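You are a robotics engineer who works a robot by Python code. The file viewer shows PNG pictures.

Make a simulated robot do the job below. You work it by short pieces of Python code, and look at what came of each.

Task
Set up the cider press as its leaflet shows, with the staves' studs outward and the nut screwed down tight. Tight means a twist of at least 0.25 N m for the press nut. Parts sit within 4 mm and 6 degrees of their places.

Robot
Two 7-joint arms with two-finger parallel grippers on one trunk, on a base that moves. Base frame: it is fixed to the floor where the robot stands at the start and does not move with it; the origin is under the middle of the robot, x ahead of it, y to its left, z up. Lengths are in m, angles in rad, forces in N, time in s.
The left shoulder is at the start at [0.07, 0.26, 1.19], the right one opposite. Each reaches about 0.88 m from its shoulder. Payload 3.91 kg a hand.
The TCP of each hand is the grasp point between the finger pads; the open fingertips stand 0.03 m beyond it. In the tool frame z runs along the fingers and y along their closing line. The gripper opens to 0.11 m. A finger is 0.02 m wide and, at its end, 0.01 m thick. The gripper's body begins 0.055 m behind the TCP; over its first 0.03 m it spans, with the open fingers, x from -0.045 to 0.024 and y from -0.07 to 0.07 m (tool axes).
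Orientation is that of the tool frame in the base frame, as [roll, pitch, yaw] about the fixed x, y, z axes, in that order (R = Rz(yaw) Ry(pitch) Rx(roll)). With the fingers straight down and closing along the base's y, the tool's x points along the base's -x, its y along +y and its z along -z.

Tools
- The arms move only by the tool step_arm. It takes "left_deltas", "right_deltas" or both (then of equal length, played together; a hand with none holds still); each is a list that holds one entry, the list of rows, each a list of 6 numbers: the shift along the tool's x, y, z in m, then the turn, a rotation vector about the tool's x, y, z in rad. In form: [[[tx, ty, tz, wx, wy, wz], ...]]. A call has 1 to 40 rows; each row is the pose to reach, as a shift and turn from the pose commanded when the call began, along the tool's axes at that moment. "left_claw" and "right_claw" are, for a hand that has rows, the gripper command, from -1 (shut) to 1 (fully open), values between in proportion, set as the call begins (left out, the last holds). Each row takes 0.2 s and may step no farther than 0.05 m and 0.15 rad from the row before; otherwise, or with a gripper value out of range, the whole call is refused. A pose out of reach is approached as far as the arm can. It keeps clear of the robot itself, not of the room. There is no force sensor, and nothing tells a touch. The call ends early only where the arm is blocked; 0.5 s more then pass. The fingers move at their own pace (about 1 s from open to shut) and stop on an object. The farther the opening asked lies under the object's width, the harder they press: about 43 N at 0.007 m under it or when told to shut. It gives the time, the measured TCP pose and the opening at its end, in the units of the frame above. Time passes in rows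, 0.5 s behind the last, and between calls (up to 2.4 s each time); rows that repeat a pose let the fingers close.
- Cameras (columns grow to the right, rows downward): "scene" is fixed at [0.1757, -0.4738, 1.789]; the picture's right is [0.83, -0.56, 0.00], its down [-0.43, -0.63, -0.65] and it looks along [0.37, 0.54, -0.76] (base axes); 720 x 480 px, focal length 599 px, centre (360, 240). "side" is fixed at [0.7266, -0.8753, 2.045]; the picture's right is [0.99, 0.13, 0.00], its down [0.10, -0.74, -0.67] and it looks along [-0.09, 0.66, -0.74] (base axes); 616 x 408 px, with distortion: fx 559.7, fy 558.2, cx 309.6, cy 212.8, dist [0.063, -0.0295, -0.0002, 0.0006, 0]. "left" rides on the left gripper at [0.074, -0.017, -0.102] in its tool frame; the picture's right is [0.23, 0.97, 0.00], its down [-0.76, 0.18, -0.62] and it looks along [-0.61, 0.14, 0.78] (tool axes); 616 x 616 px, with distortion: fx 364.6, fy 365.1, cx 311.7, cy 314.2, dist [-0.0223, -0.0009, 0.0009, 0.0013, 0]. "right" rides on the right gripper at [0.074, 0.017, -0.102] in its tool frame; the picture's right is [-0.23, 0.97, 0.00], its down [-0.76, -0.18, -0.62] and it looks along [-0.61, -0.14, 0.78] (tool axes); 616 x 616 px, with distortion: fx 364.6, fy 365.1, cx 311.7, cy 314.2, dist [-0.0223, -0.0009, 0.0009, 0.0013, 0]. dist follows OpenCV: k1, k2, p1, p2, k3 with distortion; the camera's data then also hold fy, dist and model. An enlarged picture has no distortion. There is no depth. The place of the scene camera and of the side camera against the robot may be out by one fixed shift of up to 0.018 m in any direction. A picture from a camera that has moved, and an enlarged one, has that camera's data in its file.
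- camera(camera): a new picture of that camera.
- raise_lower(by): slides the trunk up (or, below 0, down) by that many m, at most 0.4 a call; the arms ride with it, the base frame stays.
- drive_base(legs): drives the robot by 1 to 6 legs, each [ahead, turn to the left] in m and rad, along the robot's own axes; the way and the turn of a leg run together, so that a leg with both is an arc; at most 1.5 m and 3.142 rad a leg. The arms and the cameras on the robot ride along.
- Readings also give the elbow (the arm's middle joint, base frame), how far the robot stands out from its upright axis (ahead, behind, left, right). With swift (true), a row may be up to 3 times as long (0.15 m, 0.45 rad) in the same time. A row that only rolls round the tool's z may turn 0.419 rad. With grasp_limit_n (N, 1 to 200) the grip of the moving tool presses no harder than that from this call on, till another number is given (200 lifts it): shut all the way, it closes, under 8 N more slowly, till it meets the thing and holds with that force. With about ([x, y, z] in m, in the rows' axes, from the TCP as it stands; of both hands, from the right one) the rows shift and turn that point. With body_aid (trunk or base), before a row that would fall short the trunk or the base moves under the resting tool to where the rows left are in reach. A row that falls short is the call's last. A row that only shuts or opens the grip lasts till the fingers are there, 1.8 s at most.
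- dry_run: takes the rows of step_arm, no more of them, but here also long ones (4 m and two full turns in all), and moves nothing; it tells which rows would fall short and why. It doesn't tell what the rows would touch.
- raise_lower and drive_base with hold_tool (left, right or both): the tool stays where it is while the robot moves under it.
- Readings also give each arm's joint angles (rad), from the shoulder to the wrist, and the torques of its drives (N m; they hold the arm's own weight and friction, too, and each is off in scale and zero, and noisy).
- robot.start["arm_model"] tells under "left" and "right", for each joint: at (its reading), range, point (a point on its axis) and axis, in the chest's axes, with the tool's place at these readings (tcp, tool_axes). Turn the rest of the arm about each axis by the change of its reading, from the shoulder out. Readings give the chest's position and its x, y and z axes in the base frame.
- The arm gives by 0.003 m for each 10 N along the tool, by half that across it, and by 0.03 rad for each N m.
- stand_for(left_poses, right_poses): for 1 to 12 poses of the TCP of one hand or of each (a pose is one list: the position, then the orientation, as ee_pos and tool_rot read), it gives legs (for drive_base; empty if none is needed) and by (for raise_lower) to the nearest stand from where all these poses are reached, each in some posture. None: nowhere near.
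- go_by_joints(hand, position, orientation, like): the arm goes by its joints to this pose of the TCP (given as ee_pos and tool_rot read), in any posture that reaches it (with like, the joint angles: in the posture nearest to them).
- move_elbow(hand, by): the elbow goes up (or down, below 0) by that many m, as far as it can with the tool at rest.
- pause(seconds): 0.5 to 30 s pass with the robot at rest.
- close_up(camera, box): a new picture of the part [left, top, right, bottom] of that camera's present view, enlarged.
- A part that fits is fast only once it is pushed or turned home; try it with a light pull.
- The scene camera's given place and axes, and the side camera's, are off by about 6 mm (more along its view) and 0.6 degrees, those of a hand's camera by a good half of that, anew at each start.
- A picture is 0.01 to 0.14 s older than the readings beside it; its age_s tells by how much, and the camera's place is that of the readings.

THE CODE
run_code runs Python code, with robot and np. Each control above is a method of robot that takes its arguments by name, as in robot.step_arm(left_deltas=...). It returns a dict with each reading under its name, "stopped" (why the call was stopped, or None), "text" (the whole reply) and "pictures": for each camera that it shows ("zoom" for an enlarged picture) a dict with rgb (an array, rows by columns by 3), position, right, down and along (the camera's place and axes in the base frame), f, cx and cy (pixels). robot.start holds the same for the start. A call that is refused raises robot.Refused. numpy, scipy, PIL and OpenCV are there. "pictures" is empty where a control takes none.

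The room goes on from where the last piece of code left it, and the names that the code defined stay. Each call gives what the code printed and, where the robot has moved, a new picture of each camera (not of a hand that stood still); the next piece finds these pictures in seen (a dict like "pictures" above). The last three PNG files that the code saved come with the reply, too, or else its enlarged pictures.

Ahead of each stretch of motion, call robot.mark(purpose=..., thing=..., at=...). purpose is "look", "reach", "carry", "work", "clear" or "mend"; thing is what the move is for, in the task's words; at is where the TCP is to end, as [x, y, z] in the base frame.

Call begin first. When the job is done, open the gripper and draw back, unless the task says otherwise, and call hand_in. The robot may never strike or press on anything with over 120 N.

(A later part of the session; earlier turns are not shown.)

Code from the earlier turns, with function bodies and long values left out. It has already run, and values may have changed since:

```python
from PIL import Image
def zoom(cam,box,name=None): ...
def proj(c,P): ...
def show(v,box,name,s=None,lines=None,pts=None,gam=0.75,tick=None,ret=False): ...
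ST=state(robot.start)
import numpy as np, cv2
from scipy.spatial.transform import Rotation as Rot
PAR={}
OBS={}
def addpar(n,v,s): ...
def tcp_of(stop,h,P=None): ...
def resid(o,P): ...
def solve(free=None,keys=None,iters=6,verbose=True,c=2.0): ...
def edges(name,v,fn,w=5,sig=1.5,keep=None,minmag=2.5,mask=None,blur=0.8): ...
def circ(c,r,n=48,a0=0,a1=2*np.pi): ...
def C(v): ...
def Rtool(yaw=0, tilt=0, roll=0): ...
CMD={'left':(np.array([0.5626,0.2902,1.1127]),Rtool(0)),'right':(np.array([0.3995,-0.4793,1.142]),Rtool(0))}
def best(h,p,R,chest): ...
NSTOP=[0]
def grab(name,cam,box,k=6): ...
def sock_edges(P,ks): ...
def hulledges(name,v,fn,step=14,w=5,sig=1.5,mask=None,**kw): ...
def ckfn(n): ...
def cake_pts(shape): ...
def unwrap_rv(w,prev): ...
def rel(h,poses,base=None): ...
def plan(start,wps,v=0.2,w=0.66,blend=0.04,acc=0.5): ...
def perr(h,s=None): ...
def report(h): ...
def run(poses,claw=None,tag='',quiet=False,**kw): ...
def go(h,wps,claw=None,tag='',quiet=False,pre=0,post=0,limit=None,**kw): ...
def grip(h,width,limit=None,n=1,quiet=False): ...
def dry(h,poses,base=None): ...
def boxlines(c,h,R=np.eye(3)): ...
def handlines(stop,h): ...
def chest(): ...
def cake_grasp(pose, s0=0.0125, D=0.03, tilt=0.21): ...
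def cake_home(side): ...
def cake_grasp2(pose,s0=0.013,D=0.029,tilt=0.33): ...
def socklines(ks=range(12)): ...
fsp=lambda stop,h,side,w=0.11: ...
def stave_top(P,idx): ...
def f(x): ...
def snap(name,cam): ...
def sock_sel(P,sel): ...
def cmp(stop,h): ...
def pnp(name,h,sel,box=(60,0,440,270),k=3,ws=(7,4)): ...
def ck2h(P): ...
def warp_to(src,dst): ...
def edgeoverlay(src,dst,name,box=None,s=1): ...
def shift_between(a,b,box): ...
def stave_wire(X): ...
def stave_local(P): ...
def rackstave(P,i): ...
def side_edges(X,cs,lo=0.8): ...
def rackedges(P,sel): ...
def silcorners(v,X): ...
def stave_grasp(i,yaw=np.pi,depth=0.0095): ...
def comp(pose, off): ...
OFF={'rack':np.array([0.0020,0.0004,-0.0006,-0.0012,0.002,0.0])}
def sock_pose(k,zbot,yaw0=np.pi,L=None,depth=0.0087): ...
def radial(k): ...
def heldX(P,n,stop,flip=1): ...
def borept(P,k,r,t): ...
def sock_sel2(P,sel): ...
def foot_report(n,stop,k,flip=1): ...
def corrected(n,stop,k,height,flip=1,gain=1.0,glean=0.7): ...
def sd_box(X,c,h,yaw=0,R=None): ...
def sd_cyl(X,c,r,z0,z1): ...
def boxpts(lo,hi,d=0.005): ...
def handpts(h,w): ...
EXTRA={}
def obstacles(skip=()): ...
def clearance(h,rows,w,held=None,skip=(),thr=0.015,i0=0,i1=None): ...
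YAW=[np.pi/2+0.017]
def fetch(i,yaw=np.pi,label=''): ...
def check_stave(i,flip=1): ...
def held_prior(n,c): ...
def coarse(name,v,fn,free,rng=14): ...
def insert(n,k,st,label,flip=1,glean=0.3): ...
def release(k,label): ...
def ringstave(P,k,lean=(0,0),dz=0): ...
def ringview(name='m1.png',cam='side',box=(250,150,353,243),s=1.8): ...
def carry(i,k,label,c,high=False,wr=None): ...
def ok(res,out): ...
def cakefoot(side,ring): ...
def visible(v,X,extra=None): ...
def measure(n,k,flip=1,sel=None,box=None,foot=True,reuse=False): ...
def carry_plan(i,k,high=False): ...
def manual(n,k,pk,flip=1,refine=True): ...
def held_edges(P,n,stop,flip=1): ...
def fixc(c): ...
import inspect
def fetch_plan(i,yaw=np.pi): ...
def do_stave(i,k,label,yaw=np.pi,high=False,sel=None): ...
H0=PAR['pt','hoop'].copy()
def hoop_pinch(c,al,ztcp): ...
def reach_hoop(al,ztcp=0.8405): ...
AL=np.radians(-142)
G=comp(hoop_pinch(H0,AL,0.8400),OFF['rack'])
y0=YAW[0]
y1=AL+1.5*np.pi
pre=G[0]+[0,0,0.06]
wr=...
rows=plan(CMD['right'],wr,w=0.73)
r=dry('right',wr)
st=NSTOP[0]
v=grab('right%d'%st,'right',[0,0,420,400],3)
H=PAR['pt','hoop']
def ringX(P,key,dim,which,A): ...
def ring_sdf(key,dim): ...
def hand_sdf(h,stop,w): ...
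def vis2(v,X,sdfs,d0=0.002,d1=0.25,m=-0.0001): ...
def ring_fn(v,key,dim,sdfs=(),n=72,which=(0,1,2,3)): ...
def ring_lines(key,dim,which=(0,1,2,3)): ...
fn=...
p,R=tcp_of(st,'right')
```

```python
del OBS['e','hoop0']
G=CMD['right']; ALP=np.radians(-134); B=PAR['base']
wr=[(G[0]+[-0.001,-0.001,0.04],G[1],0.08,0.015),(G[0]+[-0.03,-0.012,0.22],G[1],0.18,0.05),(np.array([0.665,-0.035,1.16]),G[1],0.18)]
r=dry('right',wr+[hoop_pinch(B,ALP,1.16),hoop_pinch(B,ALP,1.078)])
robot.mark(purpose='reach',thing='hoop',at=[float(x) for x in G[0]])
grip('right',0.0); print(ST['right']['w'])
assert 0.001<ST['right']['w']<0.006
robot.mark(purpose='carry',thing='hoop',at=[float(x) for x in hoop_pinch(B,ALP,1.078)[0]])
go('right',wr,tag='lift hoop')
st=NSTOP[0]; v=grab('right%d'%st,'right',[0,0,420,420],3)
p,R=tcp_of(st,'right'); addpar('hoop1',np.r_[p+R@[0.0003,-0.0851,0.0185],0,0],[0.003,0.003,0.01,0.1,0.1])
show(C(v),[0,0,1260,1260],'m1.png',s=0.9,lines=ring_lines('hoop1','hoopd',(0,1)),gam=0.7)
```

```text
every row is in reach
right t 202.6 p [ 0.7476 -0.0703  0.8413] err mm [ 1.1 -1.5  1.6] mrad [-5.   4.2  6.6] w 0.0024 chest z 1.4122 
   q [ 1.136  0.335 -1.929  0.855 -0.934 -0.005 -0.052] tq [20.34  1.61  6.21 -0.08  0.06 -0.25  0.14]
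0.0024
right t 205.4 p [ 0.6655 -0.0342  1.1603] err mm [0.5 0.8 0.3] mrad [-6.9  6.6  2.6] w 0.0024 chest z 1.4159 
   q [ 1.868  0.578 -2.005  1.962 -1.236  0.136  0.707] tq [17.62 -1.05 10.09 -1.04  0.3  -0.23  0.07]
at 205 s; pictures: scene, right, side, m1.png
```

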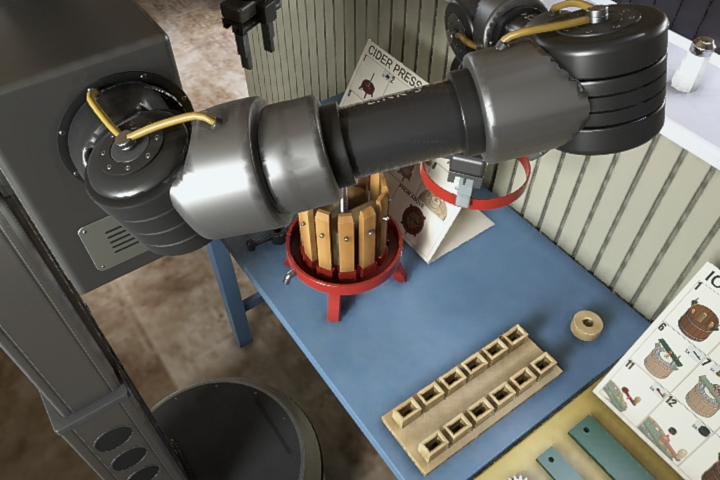

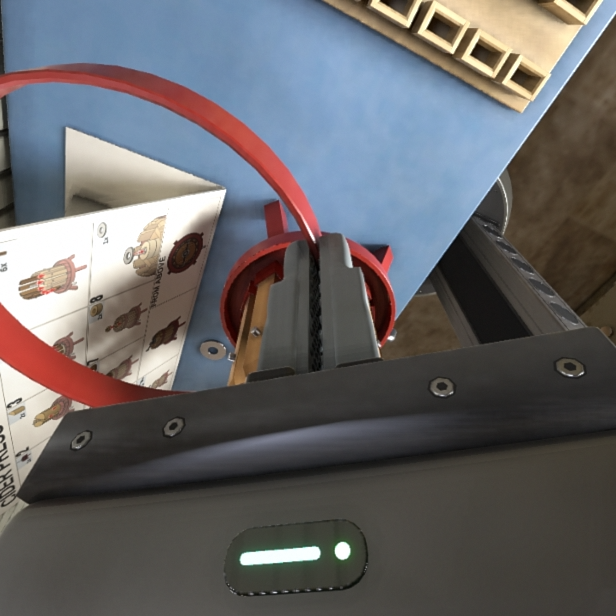

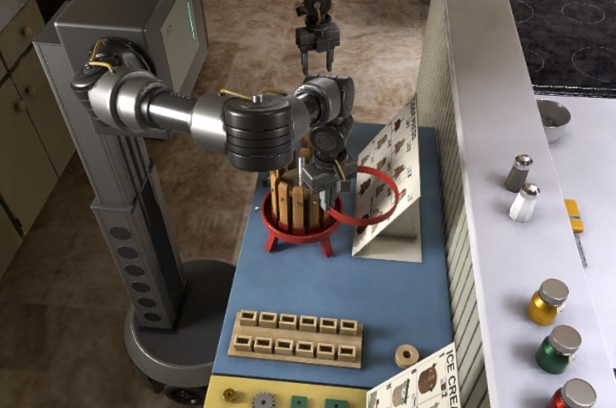

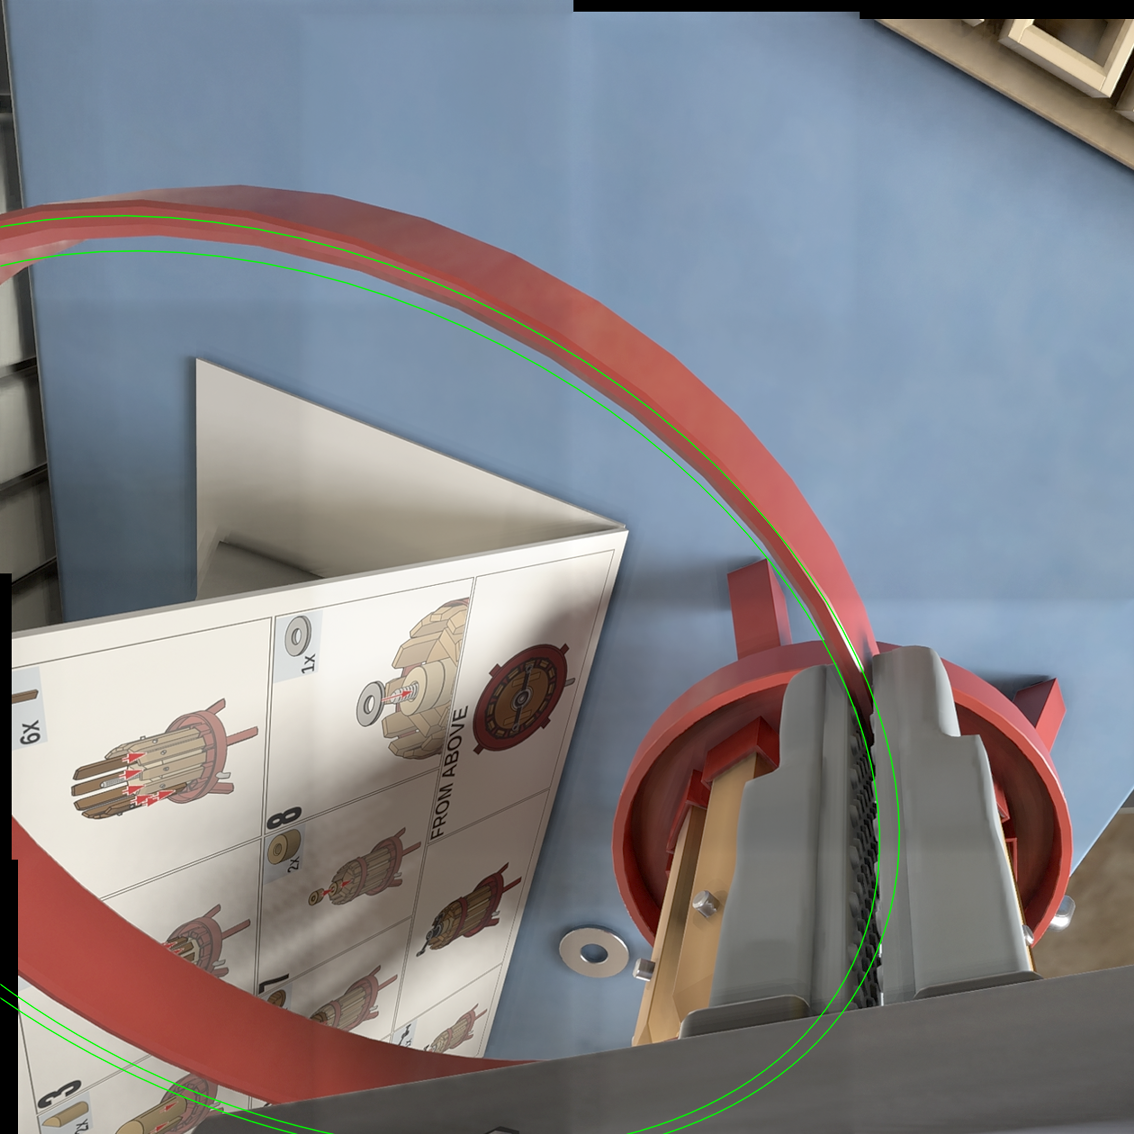

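```python
PAR['hoop1'][:3]+=R@[0.0012,-0.0002,0.0012]
def fit_ring(key,v,st,h='right',w_=0.004,ws=(16,9,5,4),extra=()):
    for w in ws:
        fn=ring_fn(v,key,'hoopd',[hand_sdf(h,st,w_)]+list(extra)); edges(('e',key),v,fn,w=w); solve(free=[key],keys=[('e',key)],iters=4,verbose=False)
    print(key,np.round(PAR[key],4),'res',np.median(np.abs(resid(OBS['e',key],PAR)))); return fn
fn=fit_ring('hoop1',v,st)
p,R=tcp_of(st,'right'); q=PAR['hoop1']; HC=R.T@(q[:3]-p); HN=R.T@Rot.from_rotvec([q[3],q[4],0]).as_matrix()[:,2]; print('centre in tool',HC,'normal',HN)
show(C(v),[0,0,1260,1260],'m1.png',s=0.9,pts=fn(PAR)[0],gam=0.7)
vs=grab('side%d'%st,'side',[310,150,420,240],5); show(C(vs),[0,0,550,450],'m2.png',s=2,lines=ring_lines('hoop1','hoopd',(1,3)))
```

```text
hoop1 [ 0.7334  0.0162  1.1381 -0.0074  0.0131] res 0.4332880367615287
centre in tool [ 0.0016 -0.0854  0.0209] normal [ 0.0011 -0.0062 -1.    ]
at 205 s; pictures: m1.png, m2.png
```

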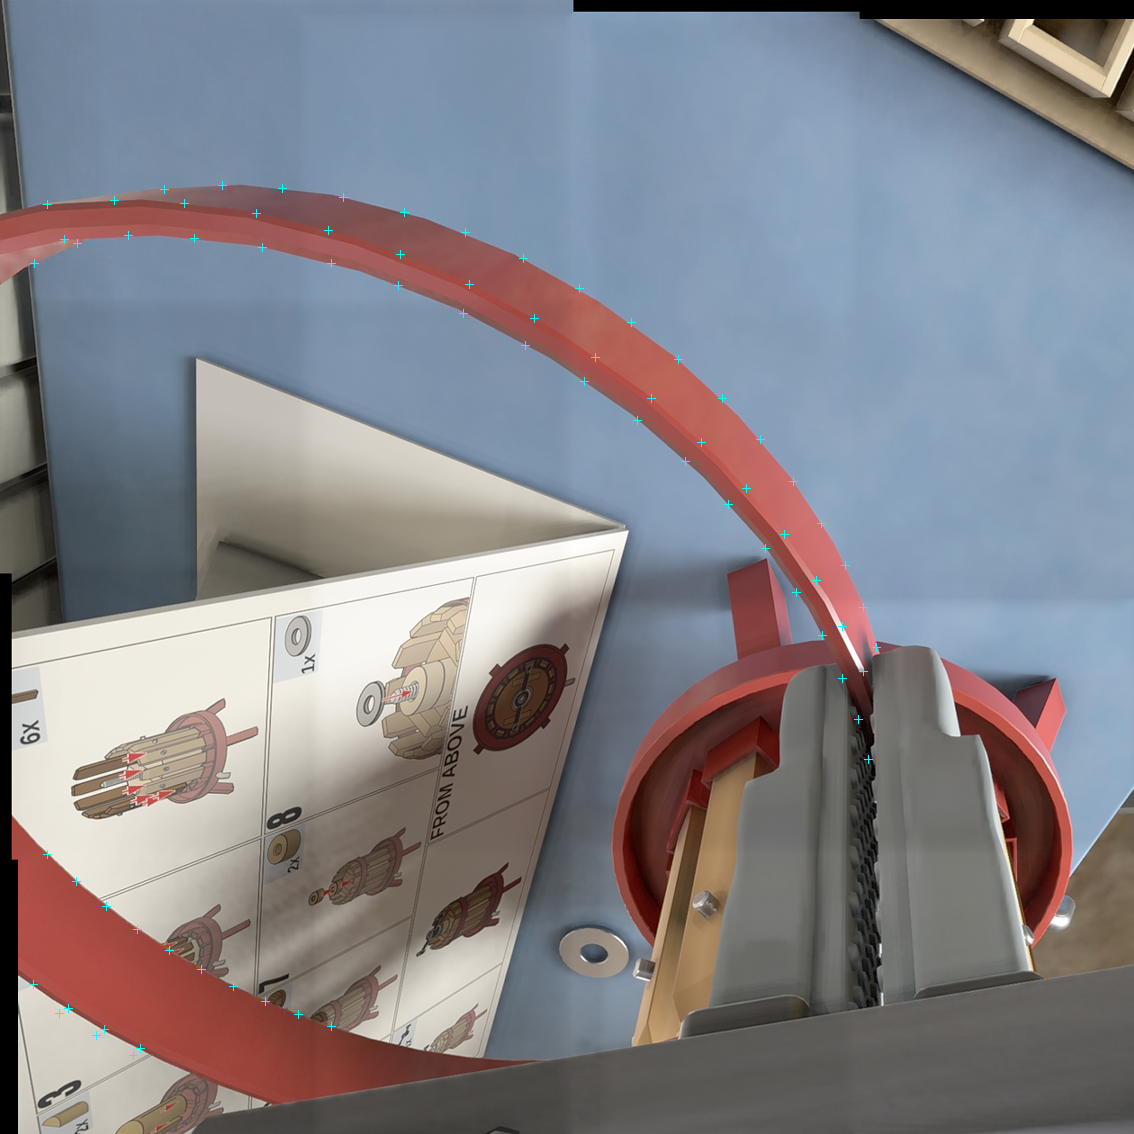

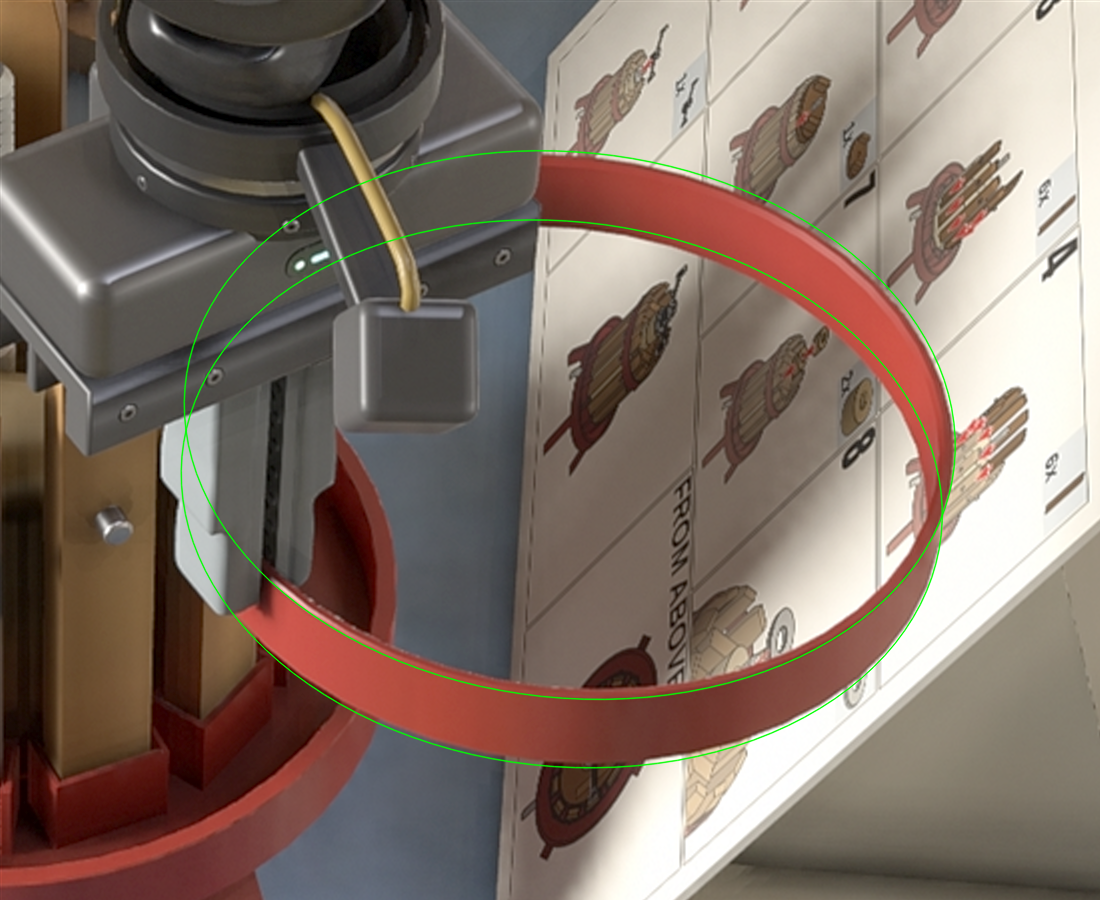

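```python
del OBS['e','hoop1']
def hoop_pose(zbot,al=ALP):
    R=Rtool(al+1.5*np.pi); n=R@HN; ax=np.cross(n,[0,0,1.]); R=Rot.from_rotvec(ax).as_matrix()@R
    R=Rot.from_rotvec([0.005,-0.005,0]).as_matrix()@R   # the arm's own lean at this load
    c=np.array([B[0],B[1],zbot+0.022]); return (c-R@HC+[-0.0004,-0.001,0],R)
T=hoop_pose(1.054)
wr=[(T[0]+[0.004,-0.004,0.055],T[1],0.18,0.025),(T[0],T[1],0.08)]
rows=plan(CMD['right'],wr); A=np.linspace(0,2*np.pi,60)
HP=np.vstack([HC+np.stack([r*np.cos(A),r*np.sin(A),0*A+z],1) for r in(0.0838,0.087) for z in(0,0.022)])
print(len(rows),clearance('right',rows,0.003,HP)); r=dry('right',wr); assert 'every row' in r['text']
run({'right':rows},tag='hoop over'); YAW[0]=ALP+1.5*np.pi
st=NSTOP[0]; v=grab('right%d'%st,'right',[0,0,420,420],3)
p,R=tcp_of(st,'right'); nn=R@HN; addpar('hoop2',np.r_[p+R@HC,-nn[1],nn[0]],[0.002,0.002,0.003,0.02,0.02])
fn=fit_ring('hoop2',v,st,ws=(9,5,4))
show(C(v),[0,0,1260,1260],'m1.png',s=0.95,lines=[ringstave(PAR,k)[0][[0,1,2,3,0]] for k in range(12)]+[circ(PAR['pt','spin'],0.0055)[0]],pts=fn(PAR)[0],gam=0.7)
```

```text
10 {'stave7': (6.0, 9), 'stave8': (6.1, 9), 'stave0': (7.6, 9), 'stave1': (7.9, 9), 'stave2': (7.9, 9), 'stave3': (7.5, 9), 'stave4': (7.0, 9), 'stave5': (6.4, 9), 'stave6': (6.1, 9), 'stave9': (6.4, 9), 'stave10': (6.7, 9), 'stave11': (7.2, 9)}
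every row is in reach
right t 207.8 p [0.516  0.112  1.0959] err mm [0.  1.7 0.2] mrad [-3.8  1.3 -0.1] w 0.0024 chest z 1.4158 
   q [ 1.689  0.134 -1.96   2.309 -1.211 -0.169  1.339] tq [16.04  0.08  8.54  0.82  0.13 -0.43  0.1 ]
hoop2 [ 0.5761  0.172   1.076   0.002  -0.0014] res 0.36622731754980914
at 208 s; pictures: scene, right, side, m1.png
```

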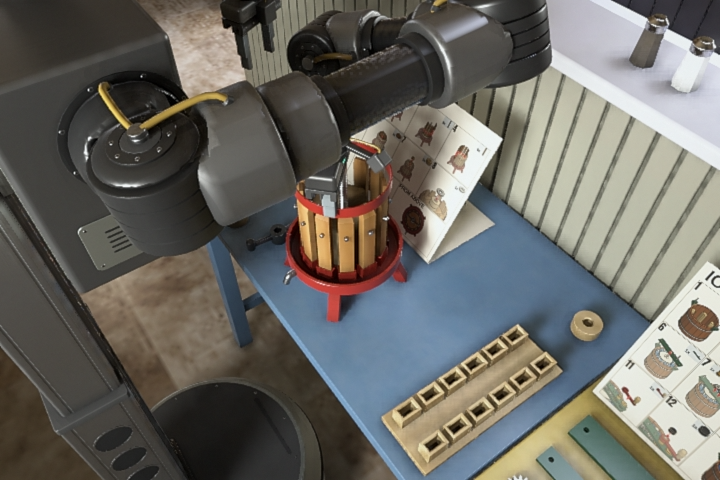

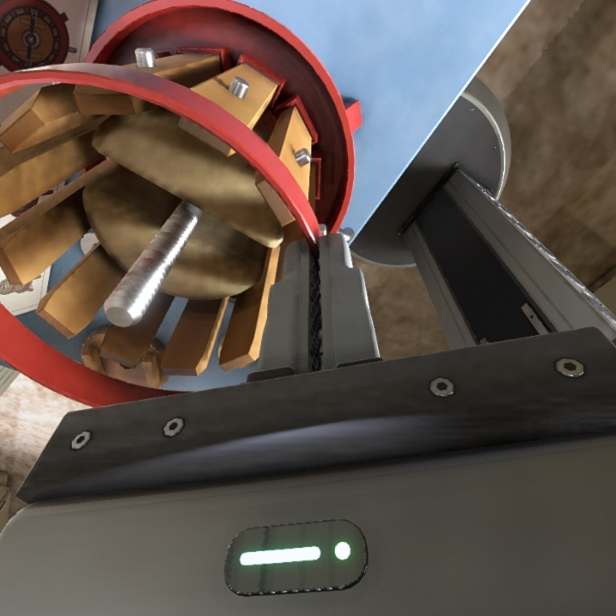

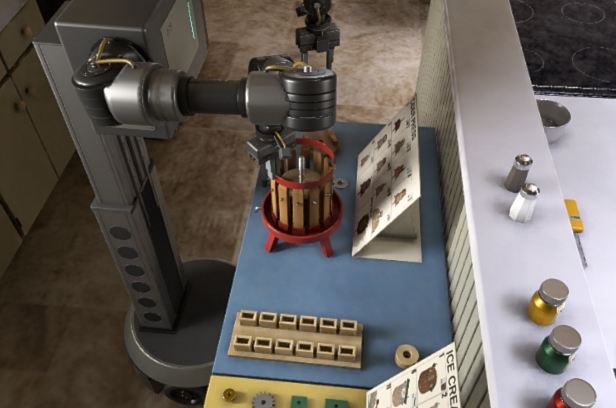

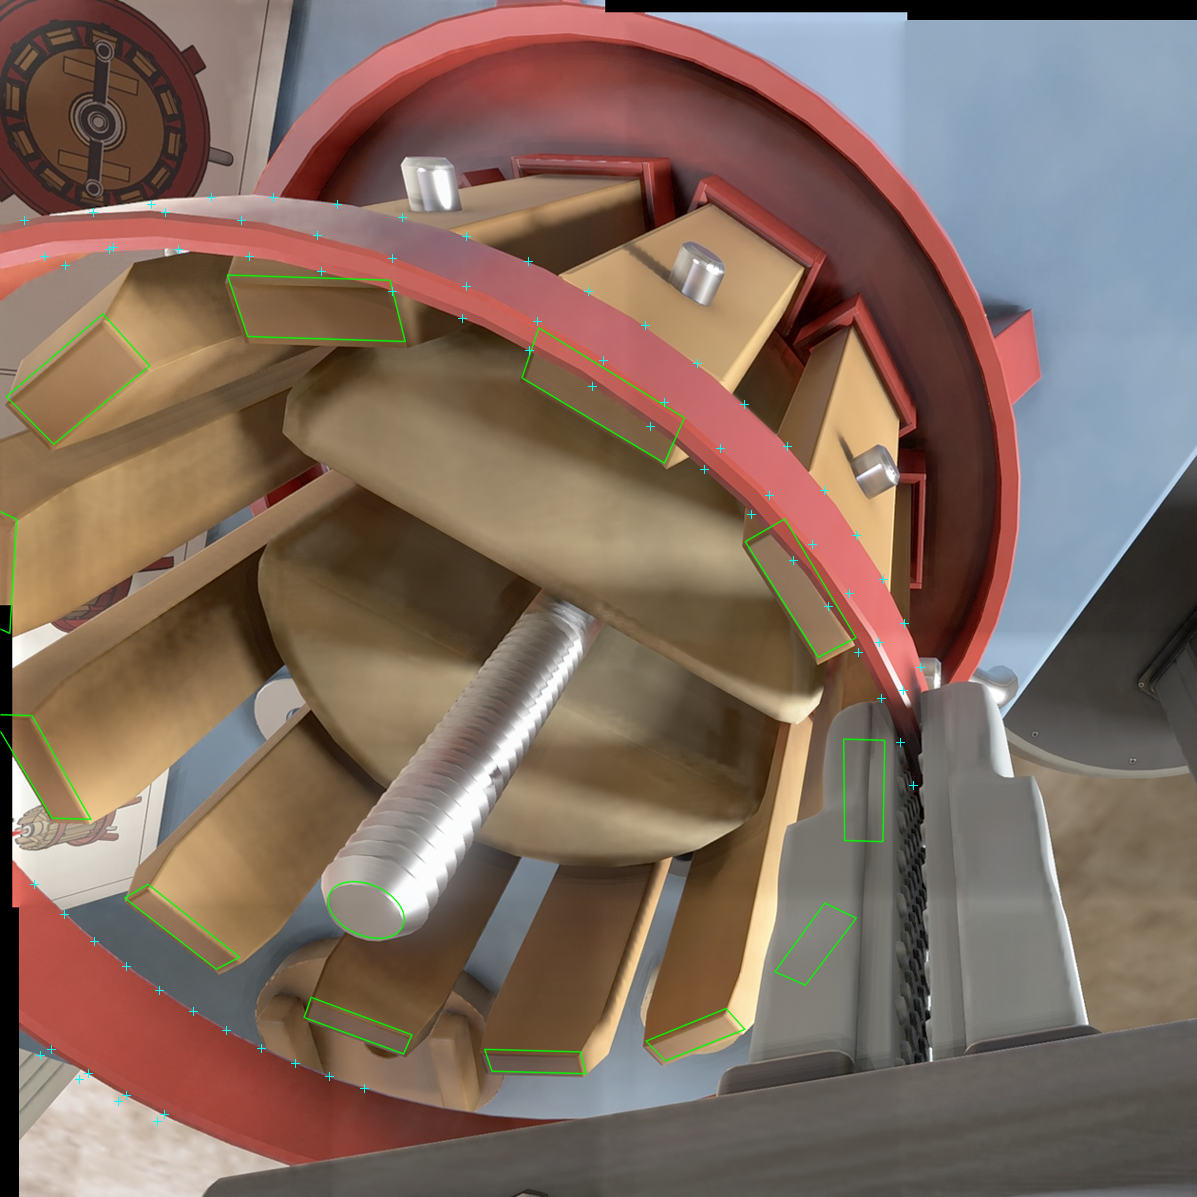

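```python
del OBS['e','hoop2']
p0,R0=CMD['right']; p,R=tcp_of(st,'right'); print(p)
d=np.array([0.0009,0.0,1.0780-p[2]])
robot.mark(purpose='carry',thing='hoop',at=[float(x) for x in p0+d])
run({'right':[(p0+d*[1,1,s],R0) for s in (0.2,0.5,0.8,1.0)]},tag='hoop down')
print(ST['right']['p'])
assert abs(ST['right']['p'][2]-1.0775)<0.003
robot.mark(purpose='clear',thing='hoop',at=[float(x) for x in p0+d+[0,0,0.06]])
grip('right',0.02)
z=zoom('side',[255,130,350,235],'m1.png'); z=zoom('scene',[285,150,405,290],'m2.png')
```

```text
[0.5155 0.1116 1.096 ]
right t 209.0 p [0.5172 0.1108 1.078 ] err mm [0.3 0.5 0.3] mrad [-2.4 -0.1 -0. ] w 0.0024 chest z 1.4157 
   q [ 1.646  0.134 -1.986  2.279 -1.21  -0.213  1.311] tq [16.03 -0.86  8.43  0.78  0.15 -0.39  0.1 ]
[0.5172 0.1108 1.078 ]
right t 209.8 p [0.5173 0.1108 1.0785] err mm [0.4 0.5 0.8] mrad [-3.8  1.3 -0.1] w 0.0203 chest z 1.4158 
   q [ 1.646  0.134 -1.984  2.279 -1.21  -0.211  1.309] tq [15.58  0.32  7.76  1.28  0.04 -0.09  0.13]
at 210 s; pictures: scene, right, side, m1.png, m2.png
```

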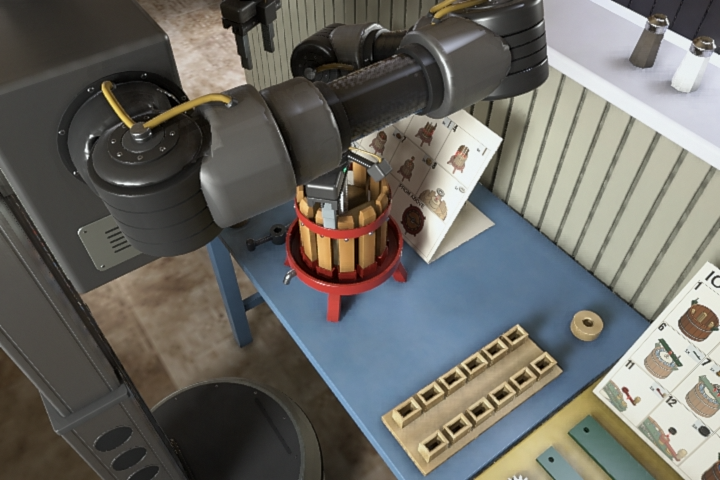

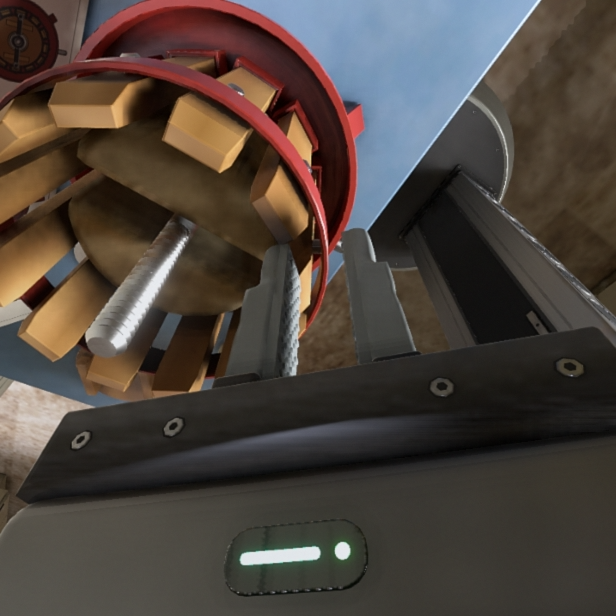

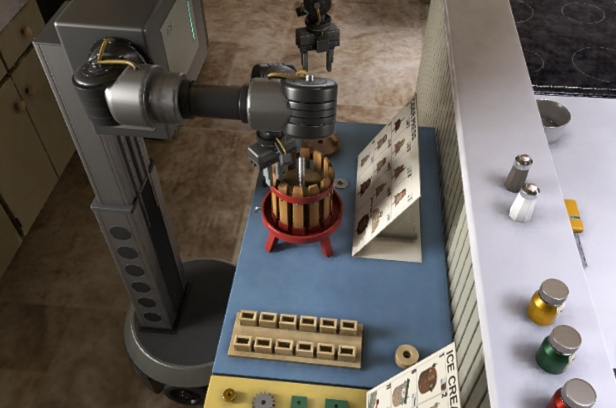

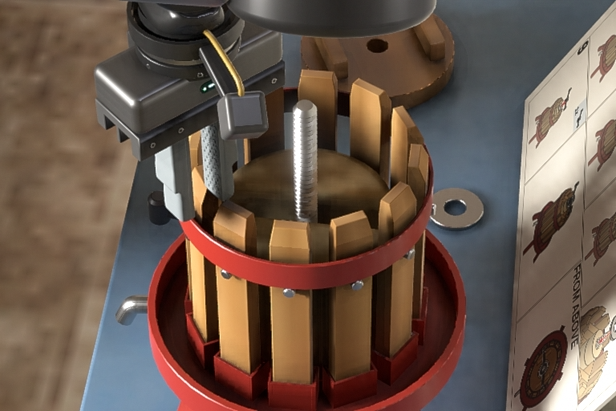

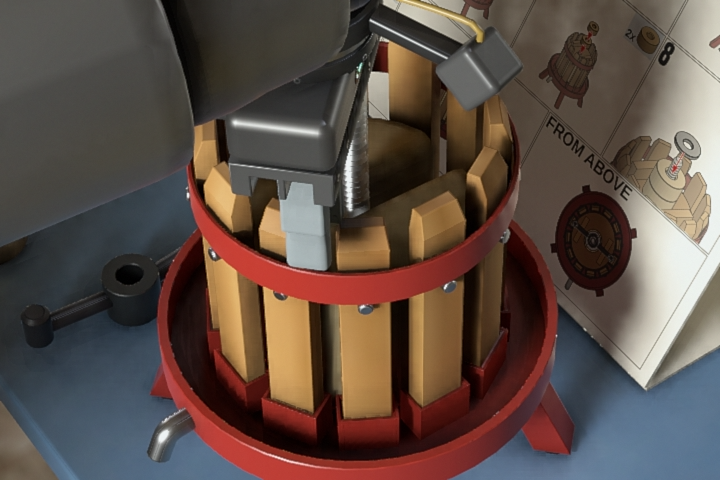

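```python
st=NSTOP[0]
vr=grab('right%d'%st,'right',[0,0,420,420],3); vs=grab('side%d'%st,'side',[255,150,353,240],6); vc=grab('scene%d'%st,'scene',[285,170,405,270],6)
addpar('hoop3',[B[0],B[1],1.024,0,0],[0.003,0.003,0.003,0.03,0.03])
O=obstacles(); occ=[f for k,f in O.items() if k.startswith(('stave','spindle'))]+[hand_sdf('right',st,0.021)]
for w in (7,4,3):
    for nm,vv in (('r',vr),('s',vs),('c',vc)):
        fn=ring_fn(vv,'hoop3','hoopd',occ); edges(('e','h3',nm),vv,fn,w=w*(1.6 if nm=='r' else 1))
    solve(free=['hoop3'],keys=[('e','h3',nm) for nm in 'rsc'],iters=4,verbose=False)
print(PAR['hoop3'],[np.median(np.abs(resid(OBS['e','h3',nm],PAR))) for nm in 'rsc'])
show(C(vr),[0,0,1260,1260],'m1.png',s=0.9,lines=[ringstave(PAR,k)[0][[0,1,2,3,0]] for k in range(12)],pts=ring_fn(vr,'hoop3','hoopd',occ)(PAR)[0],gam=0.7)
show(C(vs),[0,0,588,540],'m2.png',s=1.8,pts=ring_fn(vs,'hoop3','hoopd',occ)(PAR)[0])
for nm in 'rsc': del OBS['e','h3',nm]
```

```text
[ 0.5774  0.1721  1.023   0.0013 -0.0029] [np.float64(0.8252881065984495), np.float64(0.998021534308787), np.float64(0.538300366780202)]
at 210 s; pictures: m1.png, m2.png
```

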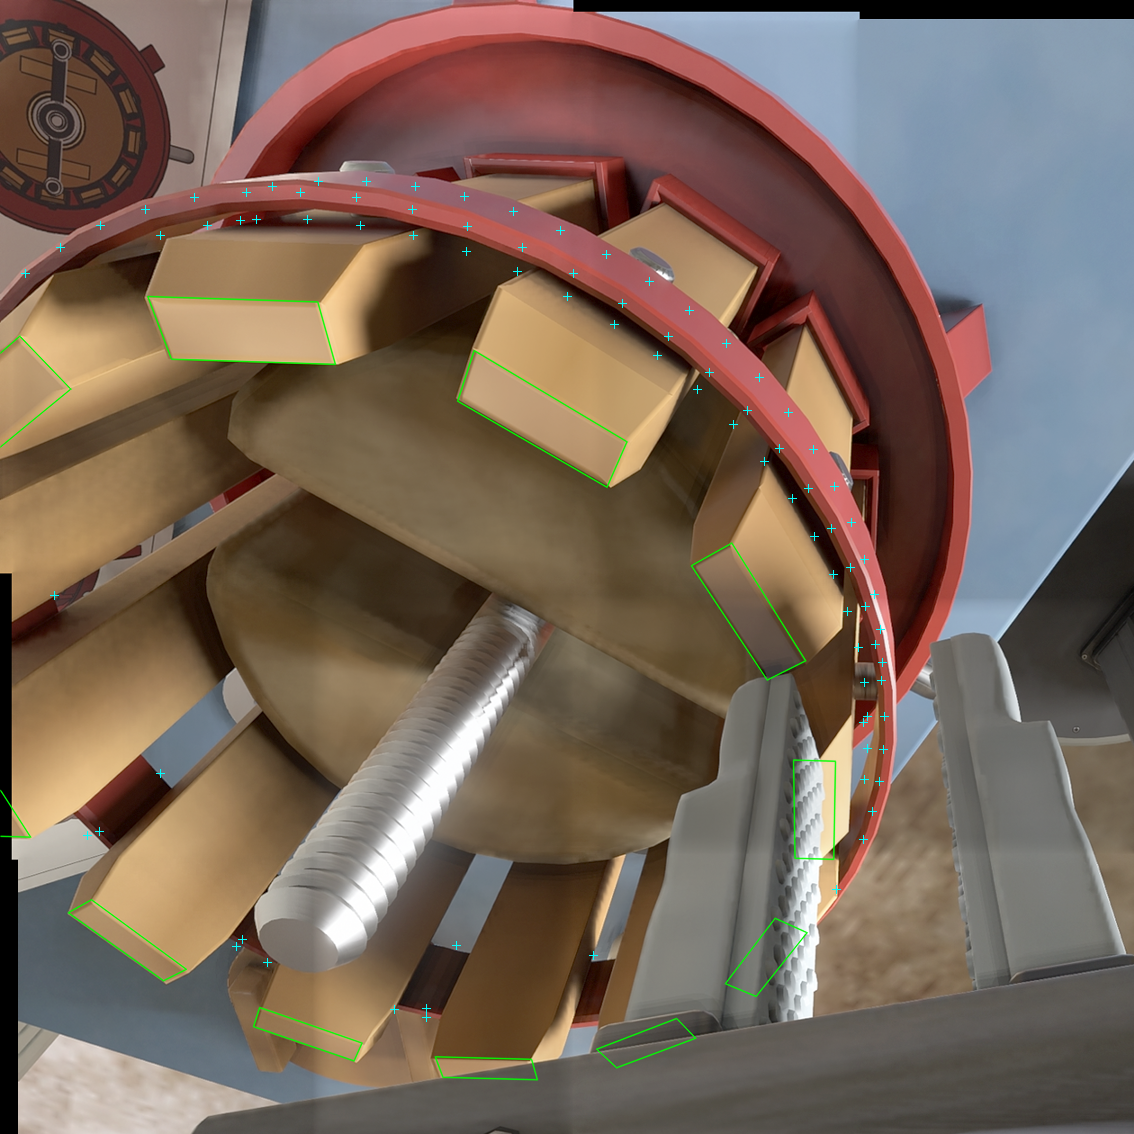

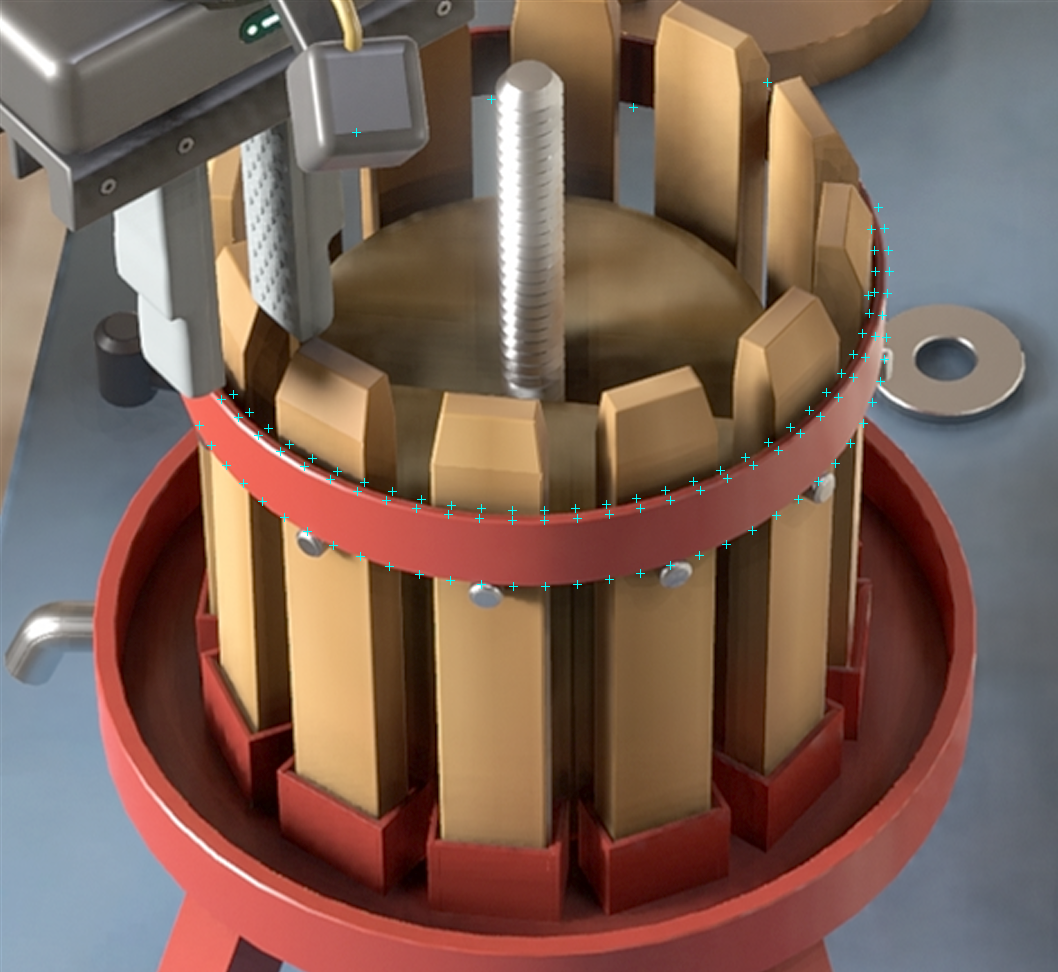

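```python
EXTRA['hoop']=ring_sdf('hoop3','hoopd')
st=NSTOP[0]
v=snap('left%dfull'%st,'left'); Image.fromarray(v['rgb']).resize((1232,1232),Image.BICUBIC).save('m1.png')
for k in ('plate','block1','washer','nut','spin'): print(k,proj(C(v),PAR['pt',k][None]))
print(CMD['left'],ST['left'])
```

```text
plate [[362.8981  49.5085]]
block1 [[188.7796  64.7888]]
washer [[319.4275 218.283 ]]
nut [[187.3988 178.4801]]
spin [[113.5818 447.7486]]
(array([0.58, 0.47, 1.17]), array([[-0.423 ,  0.9061,  0.    ],
       [ 0.9061,  0.423 ,  0.    ],
       [ 0.    ,  0.    , -1.    ]])) {'p': array([0.5796, 0.4689, 1.1685]), 'R': array([[-0.423 ,  0.9061, -0.0009],
       [ 0.9061,  0.423 , -0.001 ],
       [-0.0006, -0.0013, -1.    ]]), 'w': 0.0579, 'q': array([ 1.929,  0.696, -2.016,  2.288, -1.236,  0.072,  1.96 ]), 'tq': array([17.21, -2.24,  5.79, -1.02, -0.09, -0.09, -0.07]), 'p_read': array([0.5796, 0.4696, 1.1693]), 'R_read': array([[-0.4225,  0.9064, -0.0023],
       [ 0.9064,  0.4225, -0.0011],
       [ 0.    , -0.0026, -1.    ]]), 'p_cam': array([0.5797, 0.4683, 1.1677]), 'R_cam': array([[-0.4235,  0.9059,  0.0006],
       [ 0.9059,  0.4235, -0.001 ],
       [-0.0011,  0.0001, -1.    ]]), 'fused': True}
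at 210 s; pictures: m1.png
```

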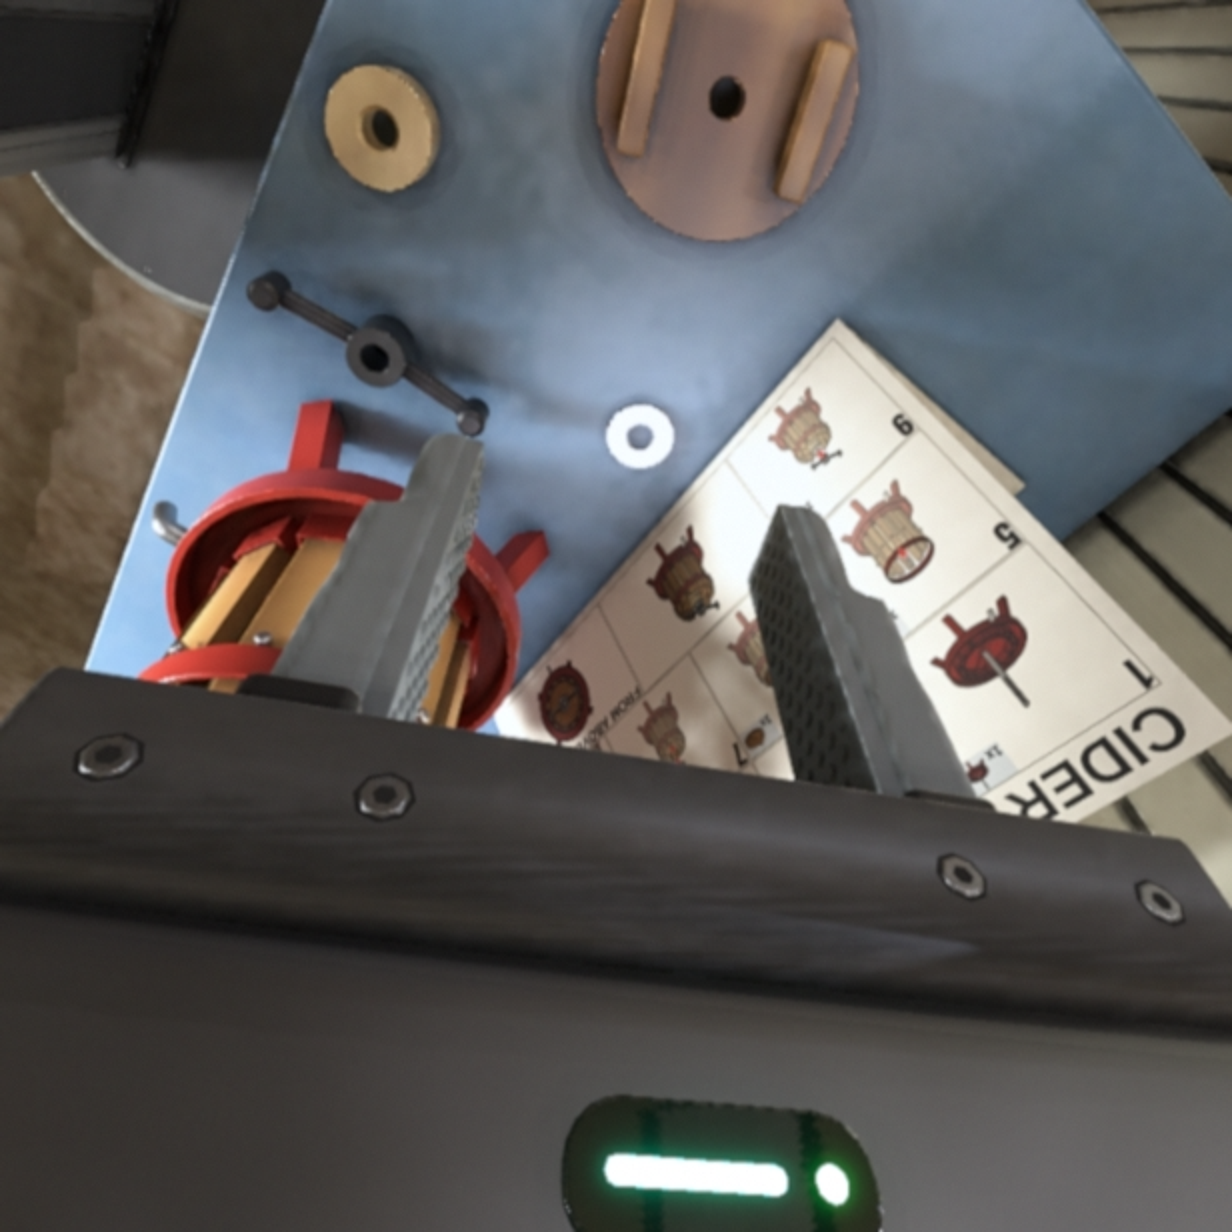

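```python
vp=grab('left%dp'%st,'left',[285,0,445,130],6); vn=grab('left%dn'%st,'left',[110,120,260,230],6)
addpar('plate',[0.5857,0.5466,0.817,np.radians(25),0,0],[0.003,0.003,0.002,0.05,0.003,0.003])
addpar('plated',[0.0657,0.0091,0.016,0.035,0.036,0.050,0.015],[0.001,0.0005,0.002,0.003,0.002,0.002,0.002])  # r, hole, thick, cleat half length, inner, outer, cleat height
def plateR(q): return Rot.from_rotvec([q[4],q[5],0]).as_matrix()@Rot.from_euler('z',q[3]).as_matrix()
def cleat(P,key,s,z=1):
    q=P[key]; d=P['plated']; L=np.array([[s*d[4],-d[3],z*d[6]],[s*d[5],-d[3],z*d[6]],[s*d[5],d[3],z*d[6]],[s*d[4],d[3],z*d[6]]]); return L@plateR(q).T+q[:3]
def pcirc(P,key,r,z,A):
    q=P[key]; R=plateR(q); return np.stack([r*np.cos(A),r*np.sin(A),0*A+z],1)@R.T+q[:3],np.stack([-np.sin(A),np.cos(A),0*A],1)@R.T
def plate_lines(key):
    A=np.linspace(0,2*np.pi,91); d=PAR['plated']
    return [cleat(PAR,key,s,z)[[0,1,2,3,0]] for s in(-1,1) for z in (0,1)]+[pcirc(PAR,key,d[0],0,A)[0],pcirc(PAR,key,d[1],0,A)[0]]
show(C(vp),[0,0,960,780],'m1.png',s=1.25,lines=plate_lines('plate'),gam=0.8)
show(C(vn),[0,0,900,660],'m2.png',s=1.3,gam=0.5)
```

```text
at 210 s; pictures: m1.png, m2.png
```

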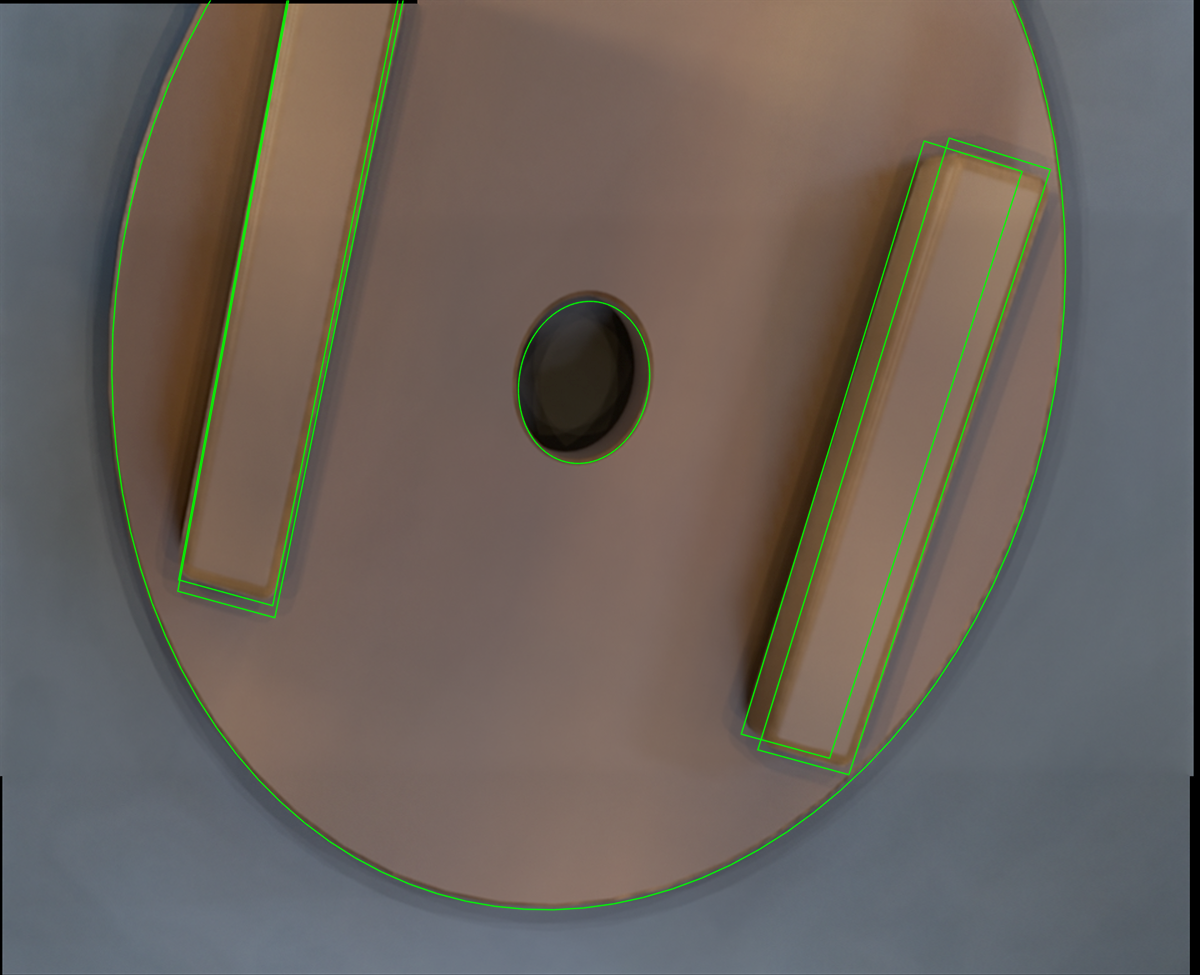

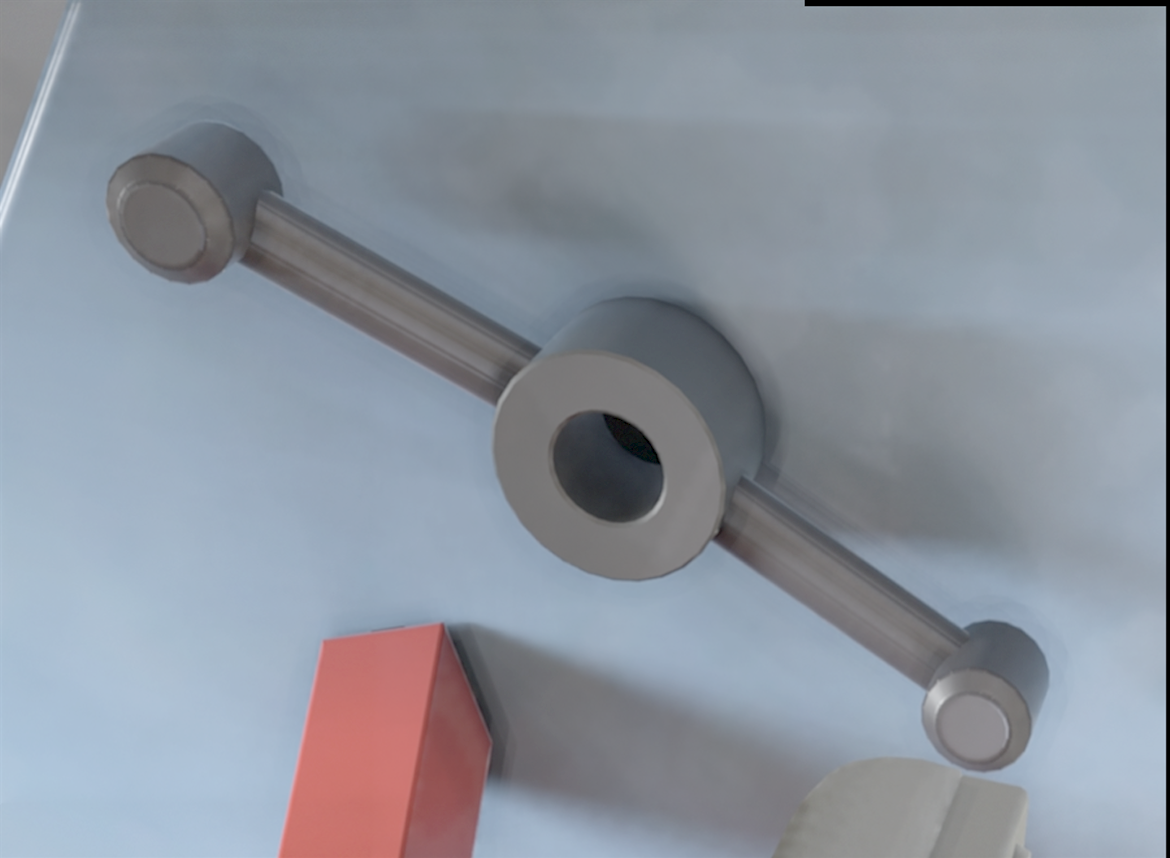

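```python
PAR['plated'][3]=0.034; PAR['plated'][5]=0.0497; PAR['plate'][:2]=[0.5855,0.5469]
def Rslant(az,tau): return Rot.from_euler('z',az).as_matrix()@Rot.from_euler('y',-tau).as_matrix()@Rtool(np.pi)
B2=PAR['pt','block2'].copy()
def slant_pose(ctop,az,tau,s=0.0195,d=0.0044):
    R=Rslant(az,tau); return (np.array(ctop)-[0,0,d]-s*R[:,2],R)
p,R=CMD['right']
for tau in (0.6,0.7,0.8,0.9):
  for az in (-0.22,):
    G=slant_pose(B2,az,tau)
    wr=[(p+[0,0,0.022],R,0.12,0.012),(np.array([0.66,-0.06,1.08]),Rslant(-0.5,0.3*tau),0.22,0.05),(G[0]+[-0.02,0.004,0.07],G[1],0.2,0.03),(G[0],G[1],0.08)]
    print(tau,az,np.round(G[0],3),clearance('right',plan(CMD['right'],wr),0.075)); r=dry('right',wr); print(best('right',G[0],G[1],chest()))
q=PAR['plate']; GL=(np.array([q[0],q[1],q[2]+0.034]),Rtool(q[3]-np.pi/2))
wl=[(GL[0]+[0,-0.003,0.09],GL[1],0.2,0.04),(GL[0],GL[1],0.08)]
r=dry('left',wl); print(clearance('left',plan(CMD['left'],wl),0.11))
TL=(np.array([B[0],B[1],1.038]),Rtool(-np.pi+B[3]))
r=dry('left',wl+[(GL[0]+[0,0,0.2],Rtool(-1.6)),(np.array([0.58,0.36,1.15]),Rtool(-2.4)),(TL[0]+[0,0,0.115],TL[1]),TL])
print(best('left',TL[0],TL[1],chest()),best('left',TL[0]+[0,0,0.115],TL[1],chest()))
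```

```text
0.6 -0.22 [ 0.871 -0.202  0.834] {'table': (3.7, 17)}
every row is in reach
(np.float64(0.5062541105183824), array([ 0.638 ,  0.144 ,  0.2   ,  0.5412,  0.0005, -0.5931,  3.1326]))
0.7 -0.22 [ 0.87  -0.202  0.833] {'table': (3.6, 17)}
every row is in reach
(np.float64(0.5769052846877544), array([ 0.5708,  0.1807,  0.05  ,  0.6118, -0.0368, -0.4993, -2.9688]))
0.8 -0.22 [ 0.868 -0.202  0.832] {'table': (3.5, 17)}
every row is in reach
(np.float64(0.6051284163374373), array([ 0.5287,  0.2174, -0.1   ,  0.64  , -0.016 , -0.3841, -2.8158]))
0.9 -0.22 [ 0.867 -0.201  0.83 ] {'table': (3.7, 17), 'rack': (12.5, 17)}
every row is in reach
(np.float64(0.5963275601310456), array([ 0.5012,  0.2056, -0.1   ,  0.6312,  0.0332, -0.2547, -2.83  ]))
every row is in reach
{}
left hand would fall short: row 5, 6 (row 5: the arm would meet the other arm; short by 0.028 m and 0.105 rad; the last pose is in reach with the trunk moved by -0.4 m; with body_aid the robot looks for a place from which the rows are in reach)
(np.float64(0.2351043567574987), array([ 1.6063, -0.1663, -2.05  ,  1.7196, -1.0858, -0.0343,  0.2968])) (np.float64(0.27849812108901506), array([ 1.8496, -0.1229, -1.9   ,  1.8596, -1.1463,  0.1652,  0.3997]))
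at 210 s; pictures: scene, side
```

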